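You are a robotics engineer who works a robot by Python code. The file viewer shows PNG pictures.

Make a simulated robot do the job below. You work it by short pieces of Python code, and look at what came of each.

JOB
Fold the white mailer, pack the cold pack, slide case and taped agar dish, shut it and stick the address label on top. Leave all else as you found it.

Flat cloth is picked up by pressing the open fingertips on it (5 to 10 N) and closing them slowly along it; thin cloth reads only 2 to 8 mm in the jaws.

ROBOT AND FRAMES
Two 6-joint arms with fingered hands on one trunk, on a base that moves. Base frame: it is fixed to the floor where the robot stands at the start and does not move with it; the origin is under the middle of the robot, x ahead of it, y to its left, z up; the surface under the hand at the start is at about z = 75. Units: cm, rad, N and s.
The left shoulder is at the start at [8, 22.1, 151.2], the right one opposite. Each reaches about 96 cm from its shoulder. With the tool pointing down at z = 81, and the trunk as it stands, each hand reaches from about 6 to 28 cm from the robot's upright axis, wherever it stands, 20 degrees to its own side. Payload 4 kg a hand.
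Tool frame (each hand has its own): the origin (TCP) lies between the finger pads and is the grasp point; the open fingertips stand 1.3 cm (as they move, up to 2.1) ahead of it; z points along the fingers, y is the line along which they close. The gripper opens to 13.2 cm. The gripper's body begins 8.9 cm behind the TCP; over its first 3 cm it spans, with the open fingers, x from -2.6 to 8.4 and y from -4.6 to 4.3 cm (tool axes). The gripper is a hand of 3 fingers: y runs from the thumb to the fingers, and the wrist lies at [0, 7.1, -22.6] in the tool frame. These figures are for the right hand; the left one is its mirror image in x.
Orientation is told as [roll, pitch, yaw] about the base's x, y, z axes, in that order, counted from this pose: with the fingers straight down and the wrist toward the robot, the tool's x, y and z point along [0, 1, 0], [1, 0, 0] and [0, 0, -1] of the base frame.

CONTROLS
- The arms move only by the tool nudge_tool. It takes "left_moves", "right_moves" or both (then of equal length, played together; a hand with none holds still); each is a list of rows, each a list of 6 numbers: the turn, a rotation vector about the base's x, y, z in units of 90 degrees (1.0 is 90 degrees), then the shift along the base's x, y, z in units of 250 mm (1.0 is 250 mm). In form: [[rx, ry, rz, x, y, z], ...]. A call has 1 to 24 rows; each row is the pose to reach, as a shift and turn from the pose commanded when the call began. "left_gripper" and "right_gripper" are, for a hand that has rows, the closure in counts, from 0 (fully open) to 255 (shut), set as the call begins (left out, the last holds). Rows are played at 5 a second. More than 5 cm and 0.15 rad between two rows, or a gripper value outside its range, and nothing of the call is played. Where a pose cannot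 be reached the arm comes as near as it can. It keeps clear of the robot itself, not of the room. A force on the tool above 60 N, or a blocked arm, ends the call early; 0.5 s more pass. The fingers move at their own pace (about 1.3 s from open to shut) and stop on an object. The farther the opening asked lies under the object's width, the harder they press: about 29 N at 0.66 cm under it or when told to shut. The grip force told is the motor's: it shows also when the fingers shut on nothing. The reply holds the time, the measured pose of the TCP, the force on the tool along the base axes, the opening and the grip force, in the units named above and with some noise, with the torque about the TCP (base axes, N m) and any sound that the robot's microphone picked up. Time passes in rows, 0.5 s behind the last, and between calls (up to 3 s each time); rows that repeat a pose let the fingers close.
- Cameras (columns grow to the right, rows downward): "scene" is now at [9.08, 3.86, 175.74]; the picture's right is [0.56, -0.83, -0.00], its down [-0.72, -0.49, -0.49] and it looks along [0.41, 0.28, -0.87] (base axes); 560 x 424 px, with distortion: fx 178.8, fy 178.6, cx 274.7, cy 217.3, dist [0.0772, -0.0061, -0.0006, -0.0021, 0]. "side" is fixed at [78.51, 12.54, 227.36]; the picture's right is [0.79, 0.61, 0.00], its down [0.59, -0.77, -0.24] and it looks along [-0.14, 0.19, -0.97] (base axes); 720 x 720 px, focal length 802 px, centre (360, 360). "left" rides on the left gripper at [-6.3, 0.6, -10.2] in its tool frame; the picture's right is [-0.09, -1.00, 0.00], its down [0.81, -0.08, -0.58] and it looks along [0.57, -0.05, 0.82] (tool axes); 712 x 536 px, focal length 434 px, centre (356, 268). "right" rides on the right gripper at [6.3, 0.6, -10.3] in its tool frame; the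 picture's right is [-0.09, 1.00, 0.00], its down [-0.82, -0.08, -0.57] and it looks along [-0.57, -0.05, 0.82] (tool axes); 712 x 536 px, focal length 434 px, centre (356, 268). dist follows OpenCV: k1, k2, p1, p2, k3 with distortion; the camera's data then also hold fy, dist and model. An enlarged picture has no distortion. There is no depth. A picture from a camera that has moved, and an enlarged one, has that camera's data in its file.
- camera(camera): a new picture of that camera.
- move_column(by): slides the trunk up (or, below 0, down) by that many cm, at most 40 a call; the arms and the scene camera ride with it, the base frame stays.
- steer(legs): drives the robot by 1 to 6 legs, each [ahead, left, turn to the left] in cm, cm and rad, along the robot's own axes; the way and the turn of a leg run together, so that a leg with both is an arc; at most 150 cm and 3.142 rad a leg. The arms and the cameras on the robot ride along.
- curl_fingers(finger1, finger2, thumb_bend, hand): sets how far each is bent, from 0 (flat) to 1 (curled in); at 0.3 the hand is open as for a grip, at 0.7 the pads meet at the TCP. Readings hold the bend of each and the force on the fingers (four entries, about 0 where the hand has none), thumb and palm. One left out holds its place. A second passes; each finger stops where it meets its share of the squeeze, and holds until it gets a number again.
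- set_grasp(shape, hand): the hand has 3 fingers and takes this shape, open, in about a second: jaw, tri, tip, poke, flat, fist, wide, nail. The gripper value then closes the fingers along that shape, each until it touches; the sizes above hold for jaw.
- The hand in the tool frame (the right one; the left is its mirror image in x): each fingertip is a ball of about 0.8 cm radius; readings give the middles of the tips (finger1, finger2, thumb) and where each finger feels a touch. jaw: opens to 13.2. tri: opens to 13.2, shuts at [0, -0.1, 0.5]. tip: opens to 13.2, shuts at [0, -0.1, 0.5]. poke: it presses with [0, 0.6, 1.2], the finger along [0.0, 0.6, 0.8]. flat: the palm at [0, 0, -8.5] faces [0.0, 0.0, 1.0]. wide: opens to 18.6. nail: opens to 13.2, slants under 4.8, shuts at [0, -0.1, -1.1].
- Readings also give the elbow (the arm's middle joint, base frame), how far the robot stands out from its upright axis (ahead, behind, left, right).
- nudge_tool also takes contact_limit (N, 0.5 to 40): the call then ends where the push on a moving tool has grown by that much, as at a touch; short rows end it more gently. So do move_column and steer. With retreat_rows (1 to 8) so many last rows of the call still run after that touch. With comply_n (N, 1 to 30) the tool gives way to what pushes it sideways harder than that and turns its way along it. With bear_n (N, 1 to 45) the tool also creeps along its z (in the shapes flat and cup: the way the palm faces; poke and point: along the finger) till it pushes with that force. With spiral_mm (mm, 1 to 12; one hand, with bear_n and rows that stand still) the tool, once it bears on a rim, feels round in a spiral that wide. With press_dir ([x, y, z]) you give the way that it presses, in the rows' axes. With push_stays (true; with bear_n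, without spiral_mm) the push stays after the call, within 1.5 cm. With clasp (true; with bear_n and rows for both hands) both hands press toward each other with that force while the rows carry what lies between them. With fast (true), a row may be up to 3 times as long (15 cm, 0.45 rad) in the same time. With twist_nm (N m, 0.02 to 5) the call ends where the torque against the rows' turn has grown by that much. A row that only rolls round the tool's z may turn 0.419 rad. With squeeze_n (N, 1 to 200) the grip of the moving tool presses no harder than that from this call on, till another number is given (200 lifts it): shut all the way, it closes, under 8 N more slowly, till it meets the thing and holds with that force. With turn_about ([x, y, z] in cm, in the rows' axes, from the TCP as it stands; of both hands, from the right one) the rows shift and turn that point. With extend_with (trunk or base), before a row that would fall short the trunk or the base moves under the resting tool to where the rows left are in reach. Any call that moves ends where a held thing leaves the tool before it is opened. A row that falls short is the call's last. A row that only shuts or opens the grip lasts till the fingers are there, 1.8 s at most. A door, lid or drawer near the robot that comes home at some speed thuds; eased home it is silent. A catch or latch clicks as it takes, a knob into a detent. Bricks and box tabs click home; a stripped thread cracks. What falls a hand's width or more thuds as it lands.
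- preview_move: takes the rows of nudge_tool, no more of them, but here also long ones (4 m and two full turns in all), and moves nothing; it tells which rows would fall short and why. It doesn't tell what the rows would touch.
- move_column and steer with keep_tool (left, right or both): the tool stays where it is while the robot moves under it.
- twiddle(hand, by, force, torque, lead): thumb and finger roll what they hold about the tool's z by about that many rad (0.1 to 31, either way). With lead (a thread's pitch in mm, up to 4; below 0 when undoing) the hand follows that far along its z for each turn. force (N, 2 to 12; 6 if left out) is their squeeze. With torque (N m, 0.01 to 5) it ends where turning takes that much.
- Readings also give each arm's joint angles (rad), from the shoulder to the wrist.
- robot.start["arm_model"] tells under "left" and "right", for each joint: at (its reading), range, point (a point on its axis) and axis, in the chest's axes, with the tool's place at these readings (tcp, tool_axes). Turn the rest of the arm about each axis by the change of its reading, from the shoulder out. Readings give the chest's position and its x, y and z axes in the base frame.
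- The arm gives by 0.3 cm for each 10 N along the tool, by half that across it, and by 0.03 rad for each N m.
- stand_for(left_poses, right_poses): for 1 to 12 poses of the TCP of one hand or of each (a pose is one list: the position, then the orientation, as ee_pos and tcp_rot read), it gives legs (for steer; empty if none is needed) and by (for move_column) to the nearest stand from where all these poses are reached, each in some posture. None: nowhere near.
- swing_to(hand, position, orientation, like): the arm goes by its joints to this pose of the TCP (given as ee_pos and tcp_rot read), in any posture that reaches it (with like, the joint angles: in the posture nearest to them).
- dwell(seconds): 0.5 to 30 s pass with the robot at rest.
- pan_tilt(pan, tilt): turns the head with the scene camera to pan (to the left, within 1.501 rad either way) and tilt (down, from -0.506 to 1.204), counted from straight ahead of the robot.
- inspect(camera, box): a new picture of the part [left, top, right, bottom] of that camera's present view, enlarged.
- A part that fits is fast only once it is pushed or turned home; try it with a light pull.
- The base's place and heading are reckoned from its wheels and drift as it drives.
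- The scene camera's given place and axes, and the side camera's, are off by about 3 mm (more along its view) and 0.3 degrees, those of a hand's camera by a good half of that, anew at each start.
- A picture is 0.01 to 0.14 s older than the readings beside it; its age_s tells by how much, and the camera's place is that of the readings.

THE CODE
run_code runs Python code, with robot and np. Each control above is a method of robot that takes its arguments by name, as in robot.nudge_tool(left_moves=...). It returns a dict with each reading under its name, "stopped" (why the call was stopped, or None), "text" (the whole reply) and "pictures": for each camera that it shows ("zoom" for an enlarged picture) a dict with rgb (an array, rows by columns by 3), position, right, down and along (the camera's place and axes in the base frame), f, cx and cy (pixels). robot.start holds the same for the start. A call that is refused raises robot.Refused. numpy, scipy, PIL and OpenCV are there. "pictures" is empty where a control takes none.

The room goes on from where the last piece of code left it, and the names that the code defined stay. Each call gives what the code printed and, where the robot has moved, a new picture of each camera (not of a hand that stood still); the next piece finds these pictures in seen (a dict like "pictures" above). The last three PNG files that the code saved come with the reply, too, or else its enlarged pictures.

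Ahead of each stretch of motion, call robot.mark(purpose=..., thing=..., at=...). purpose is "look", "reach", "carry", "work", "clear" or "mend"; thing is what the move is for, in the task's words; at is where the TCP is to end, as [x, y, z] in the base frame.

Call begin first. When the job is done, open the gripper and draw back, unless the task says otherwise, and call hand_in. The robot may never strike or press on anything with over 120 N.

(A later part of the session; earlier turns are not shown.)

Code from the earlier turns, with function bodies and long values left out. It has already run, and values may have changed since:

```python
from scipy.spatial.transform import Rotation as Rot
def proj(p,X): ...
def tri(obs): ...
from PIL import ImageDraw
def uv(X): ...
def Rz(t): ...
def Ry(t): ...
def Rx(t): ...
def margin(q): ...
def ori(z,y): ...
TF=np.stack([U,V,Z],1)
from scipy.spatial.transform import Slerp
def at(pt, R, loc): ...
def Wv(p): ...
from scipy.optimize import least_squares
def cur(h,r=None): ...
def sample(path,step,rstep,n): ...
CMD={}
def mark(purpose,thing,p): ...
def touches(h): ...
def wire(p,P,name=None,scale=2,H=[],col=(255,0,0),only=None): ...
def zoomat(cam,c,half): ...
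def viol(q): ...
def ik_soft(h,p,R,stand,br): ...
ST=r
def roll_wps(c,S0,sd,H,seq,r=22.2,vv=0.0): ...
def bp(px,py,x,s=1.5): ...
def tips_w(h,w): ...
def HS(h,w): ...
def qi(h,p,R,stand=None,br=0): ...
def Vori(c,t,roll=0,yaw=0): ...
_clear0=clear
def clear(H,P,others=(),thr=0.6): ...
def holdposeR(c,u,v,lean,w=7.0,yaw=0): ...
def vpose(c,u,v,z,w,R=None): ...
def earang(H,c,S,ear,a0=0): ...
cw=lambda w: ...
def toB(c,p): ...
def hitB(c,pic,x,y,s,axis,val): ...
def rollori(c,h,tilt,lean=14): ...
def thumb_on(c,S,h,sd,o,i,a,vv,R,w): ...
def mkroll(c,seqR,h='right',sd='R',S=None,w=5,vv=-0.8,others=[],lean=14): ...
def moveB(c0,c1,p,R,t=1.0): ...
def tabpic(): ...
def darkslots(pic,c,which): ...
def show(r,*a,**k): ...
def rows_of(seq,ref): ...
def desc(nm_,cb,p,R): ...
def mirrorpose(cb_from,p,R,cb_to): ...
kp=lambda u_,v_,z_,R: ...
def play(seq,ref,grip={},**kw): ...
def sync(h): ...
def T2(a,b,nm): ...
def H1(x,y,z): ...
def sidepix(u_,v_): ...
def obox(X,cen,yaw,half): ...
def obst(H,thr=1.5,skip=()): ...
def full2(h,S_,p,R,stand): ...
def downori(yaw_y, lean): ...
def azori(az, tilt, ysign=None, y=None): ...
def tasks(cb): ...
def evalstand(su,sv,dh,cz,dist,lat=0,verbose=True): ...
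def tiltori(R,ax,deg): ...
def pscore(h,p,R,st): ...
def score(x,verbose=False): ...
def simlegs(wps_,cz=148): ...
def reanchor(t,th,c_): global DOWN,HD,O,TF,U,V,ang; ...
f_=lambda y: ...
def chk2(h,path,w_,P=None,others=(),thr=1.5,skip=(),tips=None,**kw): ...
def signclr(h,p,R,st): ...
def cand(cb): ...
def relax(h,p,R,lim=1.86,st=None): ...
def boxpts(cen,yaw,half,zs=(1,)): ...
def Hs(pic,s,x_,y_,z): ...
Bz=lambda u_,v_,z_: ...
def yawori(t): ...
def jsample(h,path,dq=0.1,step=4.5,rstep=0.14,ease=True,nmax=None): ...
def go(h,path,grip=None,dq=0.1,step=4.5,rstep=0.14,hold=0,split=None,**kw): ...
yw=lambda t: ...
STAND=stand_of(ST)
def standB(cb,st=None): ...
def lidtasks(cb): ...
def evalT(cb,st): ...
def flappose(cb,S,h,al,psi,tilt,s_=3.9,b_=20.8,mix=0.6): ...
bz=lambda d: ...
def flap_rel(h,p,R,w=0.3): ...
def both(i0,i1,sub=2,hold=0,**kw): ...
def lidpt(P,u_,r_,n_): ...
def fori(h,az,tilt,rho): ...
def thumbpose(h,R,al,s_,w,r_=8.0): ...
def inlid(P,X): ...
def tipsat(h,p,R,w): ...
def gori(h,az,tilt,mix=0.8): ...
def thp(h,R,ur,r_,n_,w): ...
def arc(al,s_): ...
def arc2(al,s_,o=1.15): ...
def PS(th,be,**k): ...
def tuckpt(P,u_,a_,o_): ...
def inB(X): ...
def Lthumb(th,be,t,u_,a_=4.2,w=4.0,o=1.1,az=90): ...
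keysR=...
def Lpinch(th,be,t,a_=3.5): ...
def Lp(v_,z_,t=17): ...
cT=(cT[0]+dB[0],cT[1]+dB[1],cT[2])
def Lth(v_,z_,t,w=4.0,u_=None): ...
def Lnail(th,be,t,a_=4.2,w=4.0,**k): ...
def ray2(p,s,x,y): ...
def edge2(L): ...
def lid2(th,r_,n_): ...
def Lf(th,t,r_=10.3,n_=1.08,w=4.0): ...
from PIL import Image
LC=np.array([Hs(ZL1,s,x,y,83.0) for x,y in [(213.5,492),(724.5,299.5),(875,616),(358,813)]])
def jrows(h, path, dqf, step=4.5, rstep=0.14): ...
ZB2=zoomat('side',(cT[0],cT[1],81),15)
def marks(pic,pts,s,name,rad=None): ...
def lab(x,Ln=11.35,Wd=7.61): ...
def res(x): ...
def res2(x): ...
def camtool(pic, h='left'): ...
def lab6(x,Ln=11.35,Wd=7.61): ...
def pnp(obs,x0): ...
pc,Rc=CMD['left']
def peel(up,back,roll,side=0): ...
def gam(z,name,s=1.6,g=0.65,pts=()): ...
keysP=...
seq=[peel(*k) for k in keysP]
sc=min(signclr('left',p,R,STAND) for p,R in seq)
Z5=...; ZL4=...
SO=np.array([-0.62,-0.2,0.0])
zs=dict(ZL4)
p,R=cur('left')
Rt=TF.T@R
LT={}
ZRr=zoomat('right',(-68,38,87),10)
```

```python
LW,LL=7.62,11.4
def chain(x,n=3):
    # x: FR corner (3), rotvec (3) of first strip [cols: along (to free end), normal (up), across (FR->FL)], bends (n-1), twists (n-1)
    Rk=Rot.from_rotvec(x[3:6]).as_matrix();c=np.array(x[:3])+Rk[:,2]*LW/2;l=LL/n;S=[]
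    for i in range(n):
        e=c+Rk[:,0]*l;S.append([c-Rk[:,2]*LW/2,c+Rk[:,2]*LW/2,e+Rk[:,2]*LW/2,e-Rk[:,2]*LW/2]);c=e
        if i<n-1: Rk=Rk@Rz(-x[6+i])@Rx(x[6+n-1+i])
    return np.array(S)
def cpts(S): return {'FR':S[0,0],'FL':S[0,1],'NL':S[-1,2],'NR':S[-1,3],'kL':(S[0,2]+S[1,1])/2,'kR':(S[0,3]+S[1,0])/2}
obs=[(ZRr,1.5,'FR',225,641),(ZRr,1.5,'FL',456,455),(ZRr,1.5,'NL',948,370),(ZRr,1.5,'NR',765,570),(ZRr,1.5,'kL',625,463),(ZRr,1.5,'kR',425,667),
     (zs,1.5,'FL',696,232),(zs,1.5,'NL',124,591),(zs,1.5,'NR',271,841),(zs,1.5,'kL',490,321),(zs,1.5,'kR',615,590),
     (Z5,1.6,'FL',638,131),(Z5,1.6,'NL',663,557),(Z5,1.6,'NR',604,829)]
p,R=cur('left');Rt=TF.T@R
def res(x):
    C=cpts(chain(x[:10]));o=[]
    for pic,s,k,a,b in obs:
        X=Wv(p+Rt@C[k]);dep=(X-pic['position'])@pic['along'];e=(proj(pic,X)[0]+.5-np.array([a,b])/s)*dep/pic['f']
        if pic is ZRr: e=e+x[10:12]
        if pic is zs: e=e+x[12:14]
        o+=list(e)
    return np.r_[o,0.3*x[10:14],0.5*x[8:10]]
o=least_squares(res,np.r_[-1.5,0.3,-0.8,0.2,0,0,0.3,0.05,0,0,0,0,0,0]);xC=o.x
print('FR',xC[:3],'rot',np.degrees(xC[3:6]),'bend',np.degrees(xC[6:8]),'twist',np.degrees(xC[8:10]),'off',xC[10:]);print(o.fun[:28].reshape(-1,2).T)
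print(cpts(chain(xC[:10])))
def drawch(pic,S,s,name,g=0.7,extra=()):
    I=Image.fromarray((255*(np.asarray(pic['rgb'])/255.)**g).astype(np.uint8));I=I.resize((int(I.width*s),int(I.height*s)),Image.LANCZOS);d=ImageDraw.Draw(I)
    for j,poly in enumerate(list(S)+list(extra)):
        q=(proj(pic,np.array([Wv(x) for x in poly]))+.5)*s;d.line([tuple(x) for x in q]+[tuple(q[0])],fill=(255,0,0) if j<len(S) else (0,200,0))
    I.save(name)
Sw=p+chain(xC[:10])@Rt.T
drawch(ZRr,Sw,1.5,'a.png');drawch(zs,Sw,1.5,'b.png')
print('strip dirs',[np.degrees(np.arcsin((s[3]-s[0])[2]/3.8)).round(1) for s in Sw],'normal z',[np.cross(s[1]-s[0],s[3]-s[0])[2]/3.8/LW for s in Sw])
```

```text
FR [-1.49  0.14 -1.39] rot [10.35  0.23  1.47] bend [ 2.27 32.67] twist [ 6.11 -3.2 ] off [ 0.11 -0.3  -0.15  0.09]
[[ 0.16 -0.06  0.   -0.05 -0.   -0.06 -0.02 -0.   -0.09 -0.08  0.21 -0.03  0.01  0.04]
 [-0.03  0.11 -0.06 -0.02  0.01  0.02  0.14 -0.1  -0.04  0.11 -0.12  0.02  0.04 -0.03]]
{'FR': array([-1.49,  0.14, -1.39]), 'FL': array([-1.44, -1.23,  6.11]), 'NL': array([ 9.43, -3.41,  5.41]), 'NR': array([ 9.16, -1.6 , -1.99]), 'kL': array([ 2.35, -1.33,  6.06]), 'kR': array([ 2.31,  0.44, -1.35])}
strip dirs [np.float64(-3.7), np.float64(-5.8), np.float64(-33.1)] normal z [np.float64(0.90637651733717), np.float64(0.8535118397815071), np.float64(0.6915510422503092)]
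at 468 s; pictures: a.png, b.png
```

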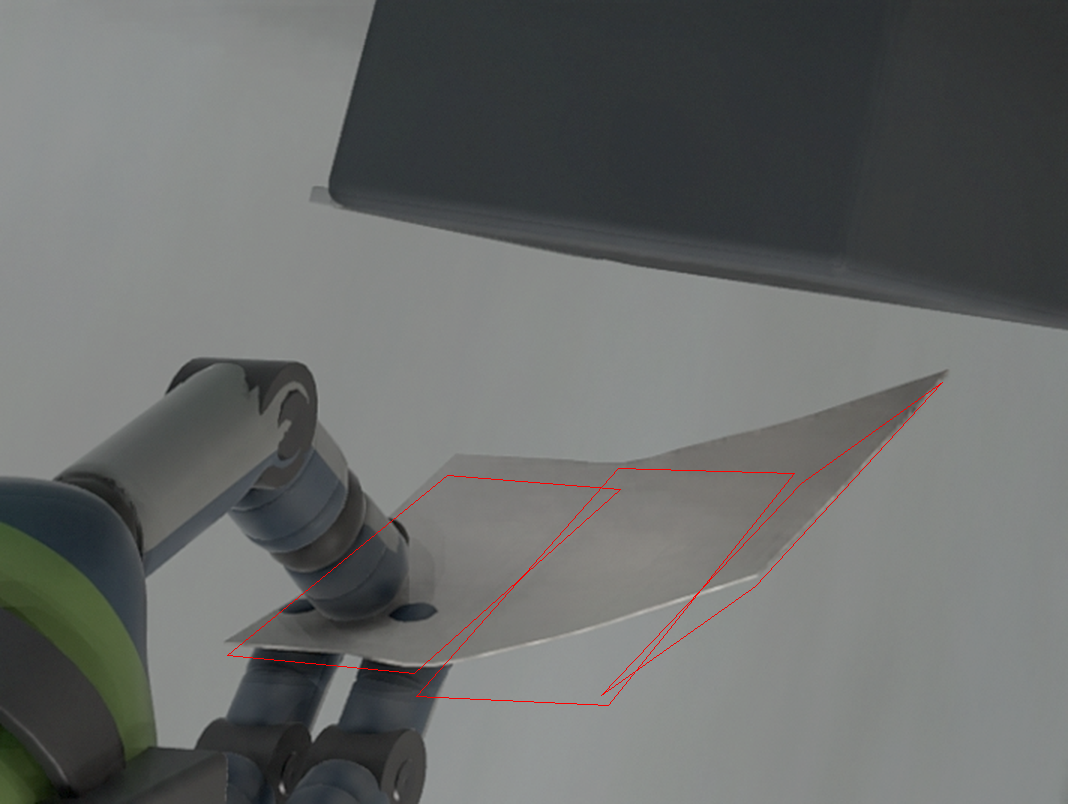

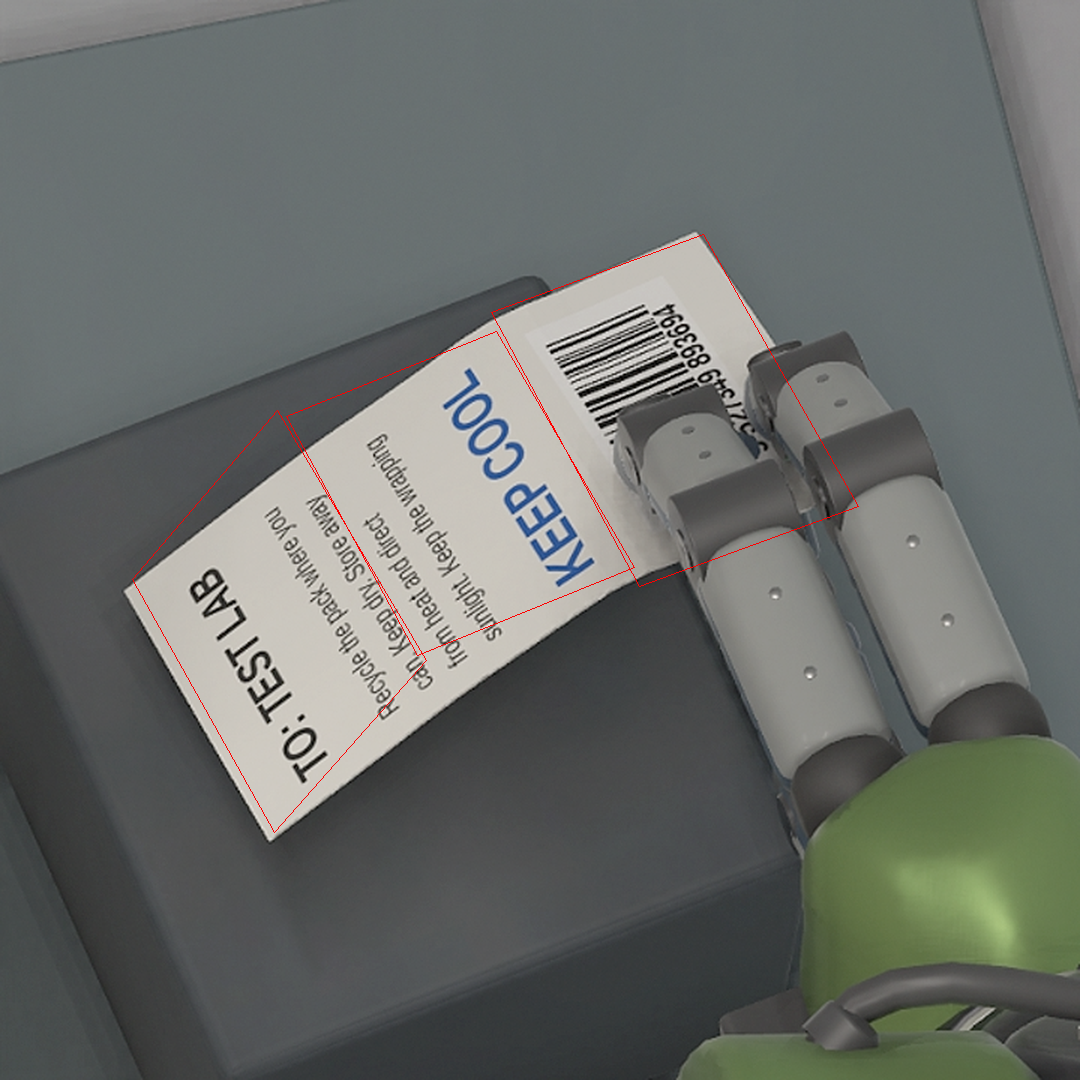

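```python
def res3(x): return np.r_[res(x),3*(x[7]-x[6]/4),2*x[8:10]]
o=least_squares(res3,np.r_[-1.5,0.3,-0.8,0.2,0,0,0.3,0.07,0,0,0,0,0,0]);xC=o.x
print('FR',xC[:3],'rot',np.degrees(xC[3:6]),'bend',np.degrees(xC[6:8]),'twist',np.degrees(xC[8:10]),'off',xC[10:]);print(o.fun[:28].reshape(-1,2).T)
print(cpts(chain(xC[:10])))
Sw=p+chain(xC[:10])@Rt.T
drawch(ZRr,Sw,1.5,'a.png');drawch(zs,Sw,1.5,'b.png')
print('strip dirs',[np.degrees(np.arcsin((s[3]-s[0])[2]/3.8)).round(1) for s in Sw],'normal z',[np.cross(s[1]-s[0],s[3]-s[0])[2]/3.8/LW for s in Sw])
# lid corners, side camera
for nm,x_,y_,z_ in (('lid FL',636,141,81.45),('lid BL',965,470,81.7),('lid BR',456,988,81.7),('back wall L',987,458,81.75),('back wall R',442,1006,81.75),('lid front edge',308,462,81.45),('front wall L',624,84,81.75)):
    X=Hs(ZB2,1.5,x_,y_,z_);print(nm,X,inB(X)[0])
wire(ZB2,PS(-1.5,86),'c.png',1.5,only=('lid','back','front'))
print(PS(-1.5,86)['lid'][1], [inB((PS(-1.5,86)['lid'][0]@np.array([a,b,0,1]))[:3])[0] for a,b in PS(-1.5,86)['lid'][1]])
```

```text
FR [-1.63  0.26 -1.04] rot [11.68  1.69  1.62] bend [16.28  4.76] twist [ 3.15 -1.06] off [-0.06 -0.26  0.01  0.21]
[[ 0.05 -0.01  0.09  0.12 -0.03 -0.21 -0.02 -0.08 -0.25 -0.04  0.39 -0.    0.    0.05]
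 [ 0.04  0.02 -0.09 -0.06  0.07  0.04  0.1  -0.02  0.08  0.04 -0.22 -0.01  0.06 -0.05]]
{'FR': array([-1.63,  0.26, -1.04]), 'FL': array([-1.38, -1.28,  6.42]), 'NL': array([ 9.64, -3.45,  5.59]), 'NR': array([ 9.45, -1.65, -1.81]), 'kL': array([ 2.39, -1.26,  6.3 ]), 'kR': array([ 2.2 ,  0.47, -1.12])}
strip dirs [np.float64(-3.1), np.float64(-17.6), np.float64(-21.7)] normal z [np.float64(0.8962932261640424), np.float64(0.8198205524184304), np.float64(0.8007606868535999)]
lid FL [-15.84  22.45  81.45] [-9.74 -5.83  6.2 ]
lid BL [-5.02 29.41 81.7 ] [-9.63  7.03  6.45]
lid BR [ 5.53 12.74 81.7 ] [10.09  6.73  6.45]
back wall L [-5.21 30.07 81.75] [-10.29   7.24   6.5 ]
back wall R [ 5.9  12.27 81.75] [10.68  6.79  6.5 ]
lid front edge [-9.06 11.62 81.45] [ 3.04 -6.08  6.2 ]
front wall L [-17.45  22.45  81.75] [-10.62  -7.18   6.5 ]
[[-9.7 13.1]
 [ 9.7 13.1]
 [ 9.7 26.1]
 [-9.7 26.1]] [array([-9.7 ,  7.01,  6.39]), array([9.7 , 7.01, 6.39]), array([ 9.7 , -5.98,  6.05]), array([-9.7 , -5.98,  6.05])]
at 468 s; pictures: a.png, b.png, c.png
```

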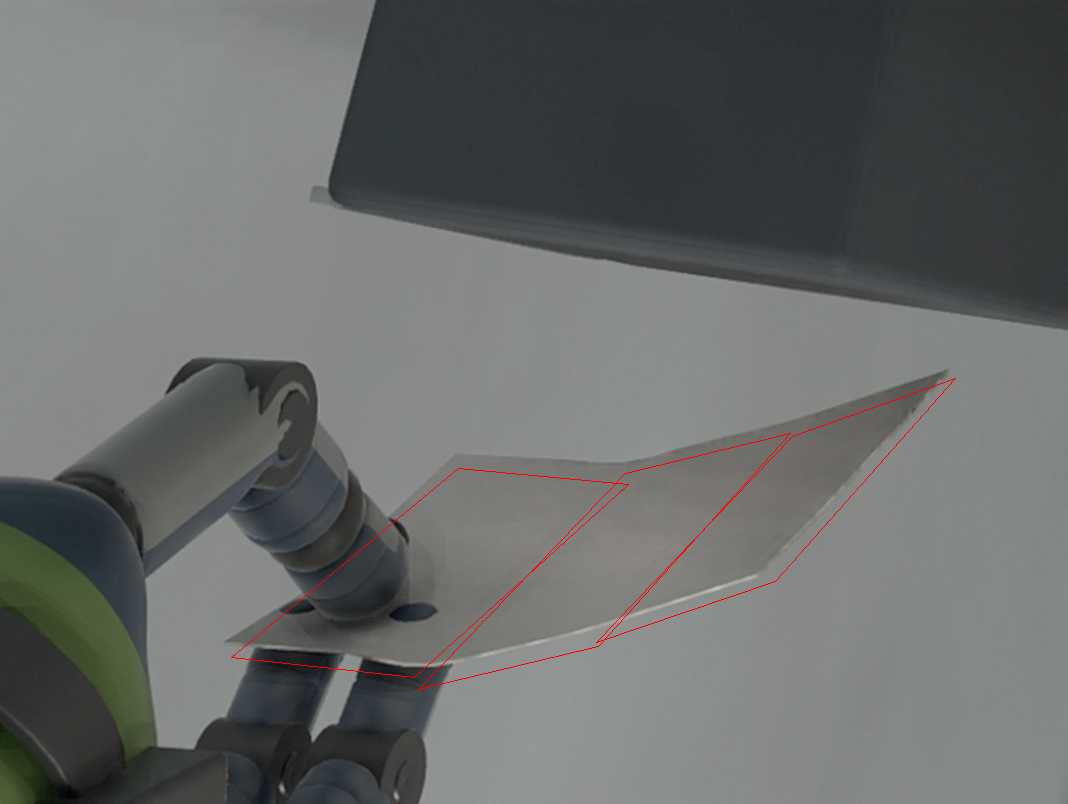

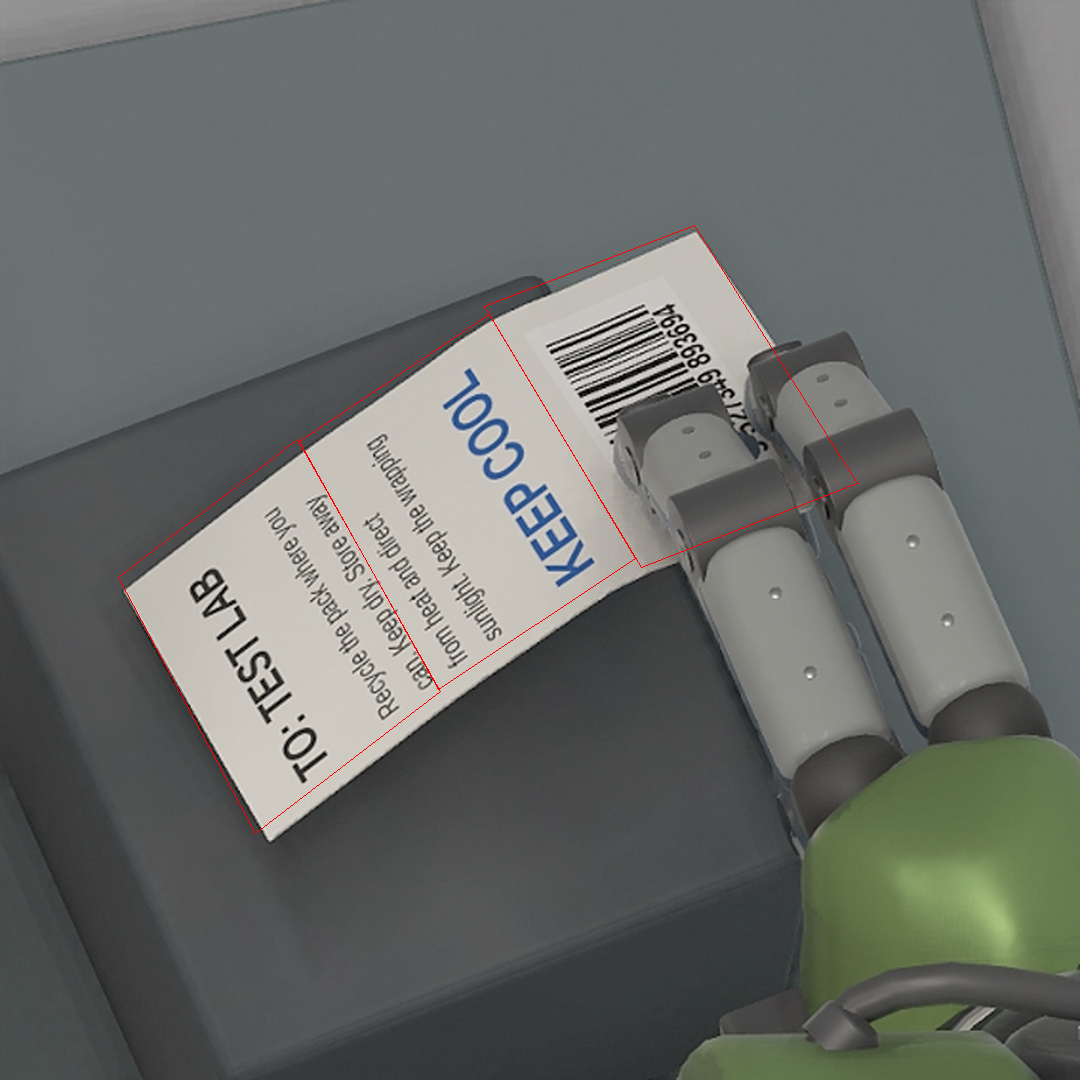

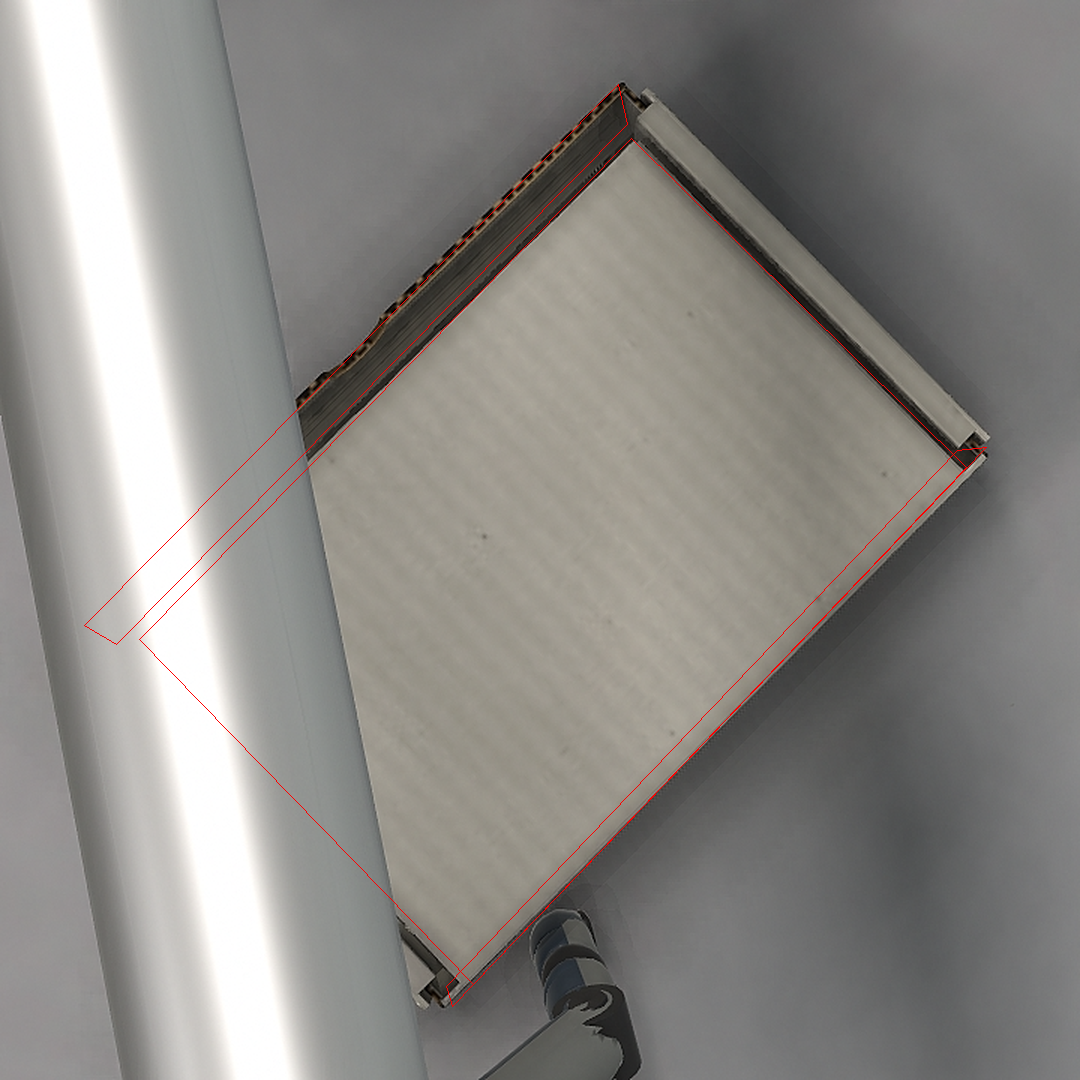

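```python
cT_old=tuple(cT);c_=Bz(0.1,0.0,0);cT=np.array([c_[0],c_[1],cT[2]-1.15]);yb=cT[2];print(cT)
PB=PS(-1.5,86)
Rs=Rot.from_rotvec(xC[3:6]).as_matrix()   # first strip in the tool frame: along, normal, across
def lid_z(v): return np.interp(v,[-6,7],[6.22,6.52])
def labpose(tau,rho=0,yaw=0):
    # tool orientation (base axes) for first strip: along=+v_box, across=+u_box sloping down by tau
    a=np.array([0,1.,0]);c=np.array([1.,0,0]);M=np.stack([a,np.cross(c,a),c],1)
    M=Rz(np.radians(yaw))@Rx(np.radians(-rho+1.3))@Ry(np.radians(tau))@M
    return TF@Rz(np.radians(yb))@M@Rs.T
def hang(p,R,x=None):
    x=np.array(xC[:10] if x is None else x);Rt=TF.T@R;g=(Rt@Rs[:,1])[2]
    x[6]=xC[6]*g/0.9;x[7]=xC[7]*g/0.9
    return p+chain(x)@Rt.T
R_=labpose(44);print(TF.T@R_,np.linalg.det(R_))
S0=chain(np.r_[xC[:6],0,0,0,0]);foot=(S0[0,1]+S0[2,2])/2;print('foot mid (tool)',foot)
pT=at(Bz(3.8,0.5,lid_z(0.5)),R_,foot);print('touch',pT,inB(pT),qi('left',pT,R_),signclr('left',pT,R_,STAND))
print({k:inB(v)[0] for k,v in cpts(hang(pT,R_)).items()})
print(_clear0(full2('left',HS('left',0.01),pT,R_,STAND),PB,(),2.5))
nrm=(TF.T@R_)@Rs[:,1];pH=pT+nrm*2.2+np.array([0,0,1.2]);RH=R_
print('hover',pH,qi('left',pH,RH),signclr('left',pH,RH,STAND),{k:inB(v)[0] for k,v in cpts(hang(pH,RH)).items()})
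p0,R0=CMD['left'];WR=np.array([0,7.1,-22.6]);sh=np.array([-52.7,0.2])
def wr(p,R): return p+TF.T@R@WR
w0,w1=wr(p0,R0),wr(pH,RH);print(w0,w1)
def pol(w): d=w[:2]-sh;return np.degrees(np.arctan2(d[1],d[0])),np.linalg.norm(d)
def azt(R): z=(TF.T@R)[:,2];return np.degrees(np.arctan2(z[1],z[0])),np.degrees(np.arcsin(-z[2]))
(a0,r0),(a1,r1)=pol(w0),pol(w1);(h0,t0),(h1,t1)=azt(R0),azt(RH);h0%=360;print(a0,r0,a1,r1,h0,t0,h1,t1)
e0=Rot.from_matrix(azori(h0,t0,'up').T@R0).as_rotvec();e1=Rot.from_matrix(azori(h1,t1,'up').T@RH).as_rotvec()
from scipy.interpolate import PchipInterpolator as PI
def carry(n=160):
    out=[]
    fa=PI([0,0.06,0.3,0.55,0.8,1],[0,0.02,0.5,0.92,1.0,1]);fh=PI([0,0.08,0.3,0.9,1],[0,0.03,0.22,0.96,1])
    fz=PI([0,0.1,0.3,0.6,0.85,1],[w0[2],w0[2]+4,111,113.5,111,w1[2]]);fr=PI([0,0.15,0.4,0.8,1],[r0,r0+2,47,47.5,r1]);ft=PI([0,0.1,0.45,1],[t0,t0+1,30,t1])
    for s in np.linspace(0,1,n):
        a=np.radians(a0+(a1-a0)*fa(s));w=np.r_[sh+fr(s)*np.array([np.cos(a),np.sin(a)]),fz(s)];f=float(fh(s))
        R=azori(h0+(h1-h0)*f,float(ft(s)),'up')@Rot.from_rotvec(e0*(1-f)+e1*f).as_matrix();out.append((w-TF.T@R@WR,R))
    return out
pathL=carry();seqL=jrows('left',pathL,lambda x:np.interp(x,[0,0.06,0.9,1],[0.4,1,1,0.35]),rstep=0.145);print(len(seqL))
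def labsph(p,R):
    X=hang(p,R).reshape(-1,3);return ['lab']*len(X),X,np.zeros(len(X))
for p,R in seqL:
    q=ik_soft('left',Wv(p),R,STAND,0)[0];H=full2('left',HS('left',0.01),p,R,STAND);d=obst(H,6,('dish','label'));d.update(_clear0(H,PB,(),5));Hl=labsph(p,R);d2=obst(Hl,9,('dish','label'));d2.update(_clear0(Hl,PB,(),6))
    k=min(d,key=d.get) if d else None;k2=min(d2,key=d2.get) if d2 else None
    print(p,'m %.2f'%margin(q),'sign %.1f'%signclr('left',p,R,STAND),k,d.get(k),k2,d2.get(k2))
```

```text
[ -5.57  17.41 -57.95]
[[ 0.85  0.29  0.44]
 [ 0.53 -0.45 -0.72]
 [-0.02  0.84 -0.53]] 1.0
foot mid (tool) [ 4.32 -1.11  6.27]
touch [-9.21 16.23 85.98] [[-0.93 -3.71 10.73]] q [-0.09  0.24  1.2   0.3  -1.5  -1.73] m 0.50 D 63 wd 46 3.026376973587605
{'FR': array([-1.68, -5.32, 11.53]), 'FL': array([ 3.8 , -5.2 ,  6.24]), 'NL': array([2.34, 5.95, 5.  ]), 'NR': array([-2.95,  5.87, 10.49]), 'kL': array([ 3.73, -1.42,  6.26]), 'kR': array([-1.61, -1.5 , 11.69])}
{'th-lid': 2.2}
hover [-8.43 14.92 88.76] q [-0.13  0.22  1.31  0.3  -1.58 -1.67] m 0.43 D 61 wd 46 3.4796180213402748 {'FR': array([-0.15, -5.35, 14.31]), 'FL': array([ 5.33, -5.23,  9.02]), 'NL': array([3.86, 5.91, 7.78]), 'NR': array([-1.42,  5.84, 13.27]), 'kL': array([ 5.26, -1.46,  9.04]), 'kR': array([-0.08, -1.53, 14.47])}
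[-47.59  42.57 102.45] [-16.2   28.1  106.84]
83.12234608783858 42.68032897115774 37.399636747484784 45.94101455409681 186.88528078799638 14.767429392166047 -58.925871657912936 32.31240657707001
34
[-67.24  42.2   91.35] m 0.46 sign 2.7 arm-sign 3.1 lab-block 2.5
[-66.13  44.31  92.93] m 0.46 sign 2.9 arm-sign 3.4 lab-block 4.1
[-63.32  46.81  94.06] m 0.47 sign 3.2 arm-sign 3.4 lab-block 5.2
[-59.54  49.    94.69] m 0.48 sign 3.4 arm-sign 3.5 lab-block 5.8
[-55.49  50.72  95.03] m 0.49 sign 3.5 arm-sign 3.5 lab-block 6.6
[-51.28  52.03  95.21] m 0.50 sign 3.6 arm-sign 3.6 lab-wall 4.9
[-46.96  52.98  95.26] m 0.52 sign 3.7 arm-sign 3.7 lab-wall 3.5
[-42.6   53.61  95.21] m 0.53 sign 3.8 arm-sign 3.8 lab-wall 2.6
[-38.37  53.92  95.1 ] m 0.55 sign 3.9 arm-sign 3.9 lab-wall 2.0
[-34.2   53.83  95.03] m 0.56 sign 4.0 arm-sign 4.0 lab-wall 1.9
[-30.15  53.37  95.02] m 0.57 sign 4.1 arm-sign 4.1 lab-wall 2.3
[-26.27  52.6   95.06] m 0.58 sign 4.2 arm-sign 4.2 lab-wall 3.2
[-22.57  51.59  95.15] m 0.59 sign 4.3 arm-sign 4.3 lab-rack 3.7
[-19.08  50.41  95.29] m 0.60 sign 4.4 arm-sign 4.4 lab-rack 3.1
[-15.8   49.04  95.45] m 0.61 sign 4.4 arm-sign 4.4 lab-rack 2.5
[-12.79  47.51  95.57] m 0.62 sign 4.5 arm-sign 4.5 lab-rack 2.6
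[-10.09  45.84  95.67] m 0.63 sign 4.6 arm-sign 4.6 lab-rack 2.7
[-7.74 44.1  95.74] m 0.63 sign 4.6 arm-sign 4.6 lab-rack 2.8
[-5.76 42.29 95.77] m 0.63 sign 4.7 arm-sign 4.7 lab-rack 2.8
[-4.03 40.3  95.78] m 0.62 sign 4.7 arm-sign 4.7 lab-rack 2.9
[-2.57 38.14 95.74] m 0.61 sign 4.7 arm-sign 4.8 lab-rack 3.0
[-1.41 35.86 95.66] m 0.60 sign 4.8 arm-sign 4.8 lab-rack 4.2
[-0.55 33.5  95.52] m 0.58 sign 4.8 arm-sign 4.8 lab-rack 6.8
[-0.02 31.09 95.32] m 0.56 sign 4.8 arm-sign 4.8 None None
[ 0.18 28.7  95.07] m 0.54 sign 4.8 arm-sign 4.9 None None
[ 0.05 26.37 94.77] m 0.52 sign 4.8 arm-sign 4.9 None None
[-0.42 24.14 94.41] m 0.49 sign 4.7 arm-sign 4.9 None None
[-1.22 22.08 93.98] m 0.46 sign 4.7 arm-sign 4.9 None None
[-2.36 20.23 93.47] m 0.44 sign 4.7 arm-sign 4.8 None None
[-3.7  18.65 92.92] m 0.41 sign 4.6 arm-sign 4.7 None None
[-5.02 17.41 92.21] m 0.40 sign 4.5 arm-sign 4.5 lab-back 5.4
[-6.28 16.4  91.22] m 0.40 sign 4.2 arm-sign 4.2 lab-back 4.1
[-7.45 15.57 90.02] m 0.41 sign 3.9 arm-sign 3.9 lab-back 2.5
[-8.43 14.92 88.76] m 0.43 sign 3.5 arm-sign 3.6 lab-lid 1.3
at 468 s; pictures: none, as the robot has not moved
```

```python
def carry(rm,zm,tm,lead,n=110):
    out=[]
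    fa=PI([0,0.06,0.25,0.48,0.75,1],[0,0.03,0.52,0.93,1.0,1]);fh=PI([0,0.08,0.27,0.9,1],[0,0.02,lead,0.96,1])
    fz=PI([0,0.1,0.3,0.55,0.85,1],[w0[2],w0[2]+5,zm-2.5,zm,111.5,w1[2]]);fr=PI([0,0.15,0.4,0.8,1],[r0,r0+1,rm,rm+1.5,r1]);ft=PI([0,0.1,0.42,1],[t0,t0+2,tm,t1])
    for s in np.linspace(0,1,n):
        a=np.radians(a0+(a1-a0)*fa(s));w=np.r_[sh+fr(s)*np.array([np.cos(a),np.sin(a)]),fz(s)];f=float(fh(s))
        R=azori(h0+(h1-h0)*f,float(ft(s)),'up')@Rot.from_rotvec(e0*(1-f)+e1*f).as_matrix();out.append((w-TF.T@R@WR,R))
    return out
def score(seq):
    Wd={};mm=9;sc=99
    for p,R in seq:
        q=ik_soft('left',Wv(p),R,STAND,0)[0];mm=min(mm,margin(q));sc=min(sc,signclr('left',p,R,STAND))
        for H in (full2('left',HS('left',0.01),p,R,STAND),labsph(p,R)):
            for k,v in obst(H,7,('dish','label','block','bar','mat')).items(): Wd[k]=min(Wd.get(k,9),v)
    return len(seq),round(mm,2),round(sc,1),Wd
for prm in [(45,116,33,0.15),(44,116,36,0.13),(44,118,36,0.15),(43,117,33,0.12)]:
    s_=jrows('left',carry(*prm),lambda x:np.interp(x,[0,0.06,0.9,1],[0.4,1,1,0.35]),rstep=0.145);print(prm,score(s_))
pR0,RR0=sync('right');print(qi('right',pR0,RR0),inB(pR0))
RP=ori((0,0,-1),bz((1,0,0)))
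for nm,pp in (('wait',Bz(8.5,4.3,12)),('pin',Bz(0,4.3,7.7)),('dab2',Bz(0,0.5,7.6)),('dab3',Bz(0,-3.3,7.5))): print(nm,pp,qi('right',pp,RP))
for t in (80,70):
    Rr=azori(yb+180,t,'up');print(t,(TF.T@Rr)[:,1],[qi('right',pp,Rr) for pp in (Bz(8.5,4.3,12),Bz(0,4.3,7.7))])
print(keysR)
Image.fromarray(robot.camera(camera='right')['pictures']['right']['rgb']).save('a.png')
```

```text
(45, 116, 33, 0.15) (35, np.float64(0.32), np.float64(2.6), {'arm-sign': 2.9, 'lab-rack': 4.5})
(44, 116, 36, 0.13) (36, np.float64(0.29), np.float64(2.6), {'arm-sign': 2.9, 'lab-rack': 4.1})
(44, 118, 36, 0.15) (35, np.float64(0.27), np.float64(2.6), {'arm-sign': 2.9, 'lab-rack': 6.0})
(43, 117, 33, 0.12) (36, np.float64(0.25), np.float64(2.6), {'arm-sign': 3.0, 'lab-rack': 5.8})
q [ 0.06  0.4   0.77  1.08 -1.08  1.93] m 0.47 D 69 wd 48 [[11.07  5.74  3.64]]
wait [ 2.58 12.49 87.25] q [-0.15  0.24  1.37  0.66 -1.37  1.89] m 0.64 D 60 wd 47
pin [-1.93 19.69 82.95] q [-0.31  0.38  1.05  0.67 -1.12  1.89] m 0.75 D 66 wd 51
dab2 [-5.15 17.68 82.85] q [-0.35  0.27  1.2   0.64 -1.13  1.96] m 0.87 D 64 wd 48
dab3 [-8.37 15.66 82.75] q [-0.4   0.18  1.32  0.62 -1.13  2.02] m 0.88 D 61 wd 44
80 [-0.52  0.83  0.17] ['q [-0.34  0.37  1.2  -0.46 -1.85 -1.08] m 0.16 D 63 wd 52', 'q [-0.47  0.6   0.7  -0.4  -1.65 -0.85] m 0.36 D 70 wd 57']
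70 [-0.5   0.8   0.34] ['q [-0.27  0.31  1.3  -0.32 -1.77 -1.12] m 0.24 D 62 wd 50', 'q [-0.41  0.49  0.9  -0.28 -1.6  -0.92] m 0.41 D 68 wd 54']
[(array([ 5.48, 10.02, 90.64]), array([[ 0.25,  0.83,  0.5 ],
       [ 0.64, -0.52,  0.56],
       [ 0.72,  0.18, -0.67]])), (array([ 6.47,  8.51, 90.84]), array([[ 0.25,  0.83,  0.5 ],
       [ 0.64, -0.52,  0.56],
       [ 0.72,  0.18, -0.67]])), (array([ 9.74,  6.23, 90.64]), array([[ 0.76,  0.53,  0.37],
       [ 0.39, -0.83,  0.39],
       [ 0.52, -0.16, -0.84]])), (array([10.52,  6.86, 84.3 ]), array([[ 0.97, -0.25, -0.01],
       [-0.24, -0.91,  0.33],
       [-0.09, -0.32, -0.94]])), (array([ 7.89,  9.8 , 80.6 ]), array([[ 0.73, -0.65, -0.21],
       [-0.54, -0.74,  0.4 ],
       [-0.42, -0.18, -0.89]])), (array([ 6.21, 11.09, 79.2 ]), array([[ 0.73, -0.65, -0.21],
       [-0.54, -0.74,  0.4 ],
       [-0.42, -0.18, -0.89]]))]
at 468 s; pictures: a.png
```

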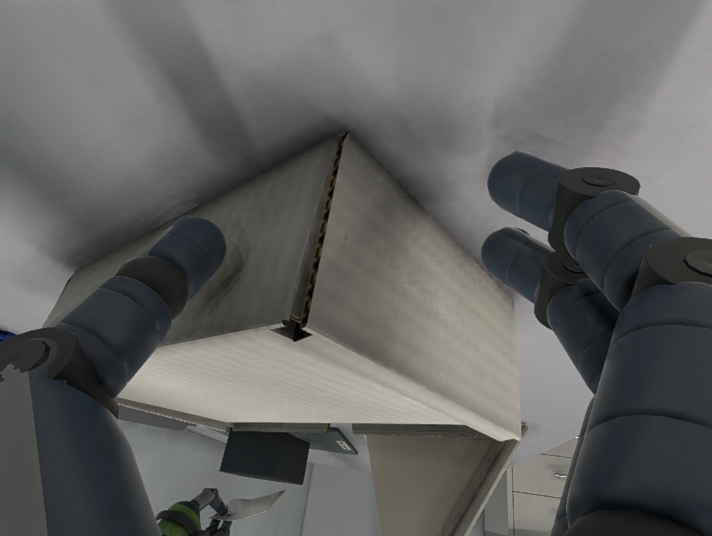

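```python
pathL=carry(44,118,35,0.15,n=160);seqL=jrows('left',pathL,lambda x:np.interp(x,[0,0.06,0.9,1],[0.4,1,1,0.35]),rstep=0.145);nL=len(seqL);print(score(seqL))
def rori(t,yaw=0): return ori(bz(Rz(np.radians(yaw))@np.array([-np.sin(np.radians(t)),0,-np.cos(np.radians(t))])),bz(Rz(np.radians(yaw))@np.array([1,0,0])))
pW=Bz(13.5,3.5,13.0);RW=rori(28)
print(qi('right',pW,RW))
keys=[(pR0,RR0),(pR0+bz((0.5,0.8,1.0)),RR0),(pR0+bz((1.3,1.2,4.5)),RR0),(Bz(13.3,5.6,11),Slerp([0,1],Rot.from_matrix([RR0,RW]))(0.55).as_matrix()),(pW,RW)]
sR=sample(keys,1.6,0.07,11);sR=sR+[sR[-1]]*(nL-len(sR))
for i,((p,R),(pr,Rr)) in enumerate(zip(seqL,sR)):
    HR=full2('right',HS('right',7.5),pr,Rr,STAND);d=_clear0(HR,PB,(),2.0) if i<12 else {}
    dd=[]
    for H in (full2('left',HS('left',0.01),p,R,STAND),labsph(p,R)):
        dd.append((np.linalg.norm(H[1][:,None]-HR[1][None],axis=2)-H[2][:,None]-HR[2][None]).min().round(1))
    if i<12 or min(dd)<8: print(i,{k:v for k,v in sorted(d.items(),key=lambda kv:kv[1])[:3]},dd)
def vcam(h,p,R):
    m=-1 if h=='left' else 1
    return dict(position=Wv(p)+R@np.array([6.3*m,0.6,-10.3]),right=R@np.array([-0.09,m*1.0,0]),down=R@np.array([-0.82*m,-0.08,-0.57]),along=R@np.array([-0.57*m,-0.05,0.82]),f=434,cx=356,cy=268)
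vc=vcam('right',pW,RW)
for nm,S_ in (('hover',hang(pH,RH)),('touch',hang(pT,RH))): print(nm,{k:proj(vc,Wv(v))[0].round() for k,v in cpts(S_).items()})
print('lid',[proj(vc,Wv(Bz(a,b,6.4)))[0].round() for a,b in ((-9.7,7),(9.7,7),(9.7,-6),(-9.7,-6))])
```

```text
(35, np.float64(0.28), np.float64(2.6), {'arm-sign': 2.9, 'lab-rack': 6.1})
q [ 0.16  0.14  1.35  1.19 -1.49  1.52] m 0.51 D 61 wd 43
0 {'thtip-back': 0.9, 'th-back': 1.3, 'th-lid': 1.3} [np.float64(35.0), np.float64(71.5)]
1 {'thtip-back': 1.3, 'thtip-lid': 1.3, 'th-back': 1.9} [np.float64(34.9), np.float64(71.4)]
2 {} [np.float64(34.6), np.float64(69.5)]
3 {} [np.float64(34.2), np.float64(66.3)]
4 {} [np.float64(33.9), np.float64(63.0)]
5 {} [np.float64(33.5), np.float64(59.7)]
6 {} [np.float64(33.2), np.float64(56.7)]
7 {} [np.float64(32.9), np.float64(53.7)]
8 {} [np.float64(32.6), np.float64(51.0)]
9 {} [np.float64(32.3), np.float64(48.3)]
10 {} [np.float64(32.1), np.float64(45.4)]
11 {} [np.float64(31.6), np.float64(43.0)]
28 {} [np.float64(9.1), np.float64(5.9)]
29 {} [np.float64(8.3), np.float64(4.8)]
30 {} [np.float64(8.2), np.float64(5.2)]
31 {} [np.float64(7.9), np.float64(5.1)]
32 {} [np.float64(7.8), np.float64(5.7)]
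33 {} [np.float64(8.0), np.float64(6.5)]
34 {} [np.float64(8.3), np.float64(7.1)]
hover {'FR': array([122., 359.]), 'FL': array([271., 319.]), 'NL': array([208.,  95.]), 'NR': array([  9., 131.]), 'kL': array([254., 261.]), 'kR': array([ 86., 303.])}
touch {'FR': array([145., 317.]), 'FL': array([278., 283.]), 'NL': array([225.,  79.]), 'NR': array([ 54., 108.]), 'kL': array([264., 228.]), 'kR': array([117., 263.])}
lid [array([44., 63.]), array([340.,  59.]), array([366., 319.]), array([132., 254.])]
at 468 s; pictures: none, as the robot has not moved
```

```python
pH=pT+nrm*2.4+np.array([0,0,1.6]);w1=wr(pH,RH);a1,r1=pol(w1)
pathL=carry(44,118,35,0.15,n=160);k=66
s1=jrows('left',pathL[:k+1],lambda x:np.interp(x,[0,0.15,0.88,1],[0.4,1,1,0.55]),rstep=0.143)
s2=jrows('left',pathL[k:],lambda x:np.interp(x,[0,0.05,0.86,1],[0.55,1,1,0.33]),rstep=0.143)
print(len(s1),len(s2),score(s1+s2))
sR=sample(keys,1.6,0.07,len(s1))
def steps(seq,ref):
    a=[ref]+seq;return max(np.linalg.norm(a[i+1][0]-a[i][0]) for i in range(len(seq))),max(Rot.from_matrix(a[i+1][1]@a[i][1].T).magnitude() for i in range(len(seq)))
print(steps(s1,pathL[0]),steps(s2,s1[-1]),steps(sR,keys[0]))
assert len(s2)<=24 and len(s1)<=24 and max(steps(s1,pathL[0])[0],steps(s2,s1[-1])[0])<5 and max(steps(s1,pathL[0])[1],steps(s2,s1[-1])[1])<0.15
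print(robot.preview_move(left_moves=rows_of(s1,pathL[0]),right_moves=rows_of(sR,keys[0]))['text'][:200])
mark('carry','address label',pH)
r=play({'left':s1,'right':sR},{'left':pathL[0],'right':keys[0]})
if not r['stopped']:
    touches('left');print(ST['left_fingertips'])
    r=play({'left':s2},{'left':s1[-1]})
    touches('left');print(ST['left_fingertips'])
    p,R=cur('left');Sw=hang(p,R);tg=[[Bz(a,b,lid_z(b)) for a,b in ((-3.8,-5.2),(3.8,-5.2),(3.8,6.2),(-3.8,6.2))],[Bz(a,b,lid_z(b)) for a,b in ((-9.7,-6),(9.7,-6),(9.7,7),(-9.7,7))]]
    HS_=zoomat('side',(cT[0],cT[1],83),13);HR_=robot.camera(camera='right')['pictures']['right'];HL_=robot.camera(camera='left')['pictures']['left']
    drawch(HS_,Sw,1.5,'a.png',0.9,tg);drawch(HR_,Sw,1.8,'b.png',0.8,tg);drawch(HL_,Sw,1.8,'c.png',0.8,tg)
```

```text
13 23 (36, np.float64(0.28), np.float64(2.6), {'arm-sign': 3.0, 'lab-rack': 6.2})
(np.float64(4.473830624645214), 0.14216004594048845) (np.float64(2.603052207302576), 0.14238076956622212) (np.float64(1.6893864903573572), 0.07391065895313426)
every row is in reach
left fingertips at the last pose, as now bent (base frame): [[81.1, 50.9, 98.8], [78.9, 51.7, 98.7], [79.8, 50.4, 97.7]]
right fingertips at the last pose, as now bent (base fram
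t 472.1 stopped: None | base [23.91, 12.22, 0.075] chest [24.19, 12.49, 147.59]
  left uvz [-25.03  44.42  98.42] z [-0.27  0.78 -0.57] y [-0.25  0.52  0.82] F [-0.18  0.37 -0.1 ] w 0.0 g 6.0 ff [2.3, 2.3, 0.1, 0.0, 4.3, 0.1]
  right uvz [ 4.57  7.83 88.19] z [-0.25  0.4  -0.88] y [ 0.47 -0.75 -0.47] F [ 0.19 -0.23  0.5 ] w 7.52 g 0.0 ff [0.0, 0.0, 0.0, 0.1, 0.0, 0.0]
  >> left joints allow a turn about the tool's z of: [0.698, -1.571]
  >> right joints allow a turn about the tool's z of: [1.222, -0.873]
   touch left [-1.21  0.08  0.5 ] rel [ 0.01 -0.63 -0.01] 0.63 at [-24.06  45.28  98.27]
   touch left [1.09 0.13 0.36] rel [-0.06 -0.51 -0.17] 0.54 at [-26.17  44.37  98.26]
   touch left [-0.03 -0.02  0.35] rel [ 0.03  0.75 -0.04] 0.75 at [-25.09  44.69  98.21]
[[-1.22, 0.71, 0.51], [1.15, 0.64, 0.53], [-0.06, -0.77, 0.39]]
t 477.2 stopped: None | base [23.91, 12.22, 0.075] chest [24.2, 12.47, 147.59]
  left uvz [-8.47 14.82 89.18] z [ 0.44 -0.73 -0.53] y [ 0.3  -0.44  0.85] F [ 0.51 -0.75  0.3 ] w 0.0 g 5.4 ff [2.4, 2.3, 0.0, 0.0, 4.4, 0.0]
  right uvz [ 4.59  7.82 88.19] z [-0.25  0.4  -0.88] y [ 0.47 -0.75 -0.47] F [-0.39 -0.46  0.9 ] w 7.52 g 0.1 ff [0.1, 0.1, 0.1, 0.0, 0.0, 0.0]
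  >> left joints allow a turn about the tool's z of: [1.222, -0.873]
   touch left [-1.14  0.11  0.38] rel [ 0.08 -0.6  -0.13] 0.62 at [-9.24 13.9  89.1 ]
   touch left [1.23 0.12 0.38] rel [ 0.08 -0.52 -0.15] 0.55 at [-7.23 15.15 89.05]
   touch left [ 0.02 -0.05  0.42] rel [0.08 0.72 0.03] 0.73 at [-8.29 14.55 88.91]
[[-1.22, 0.71, 0.51], [1.15, 0.64, 0.53], [-0.06, -0.77, 0.39]]
at 477 s; pictures: scene, right, left, side, a.png, b.png, c.png
```

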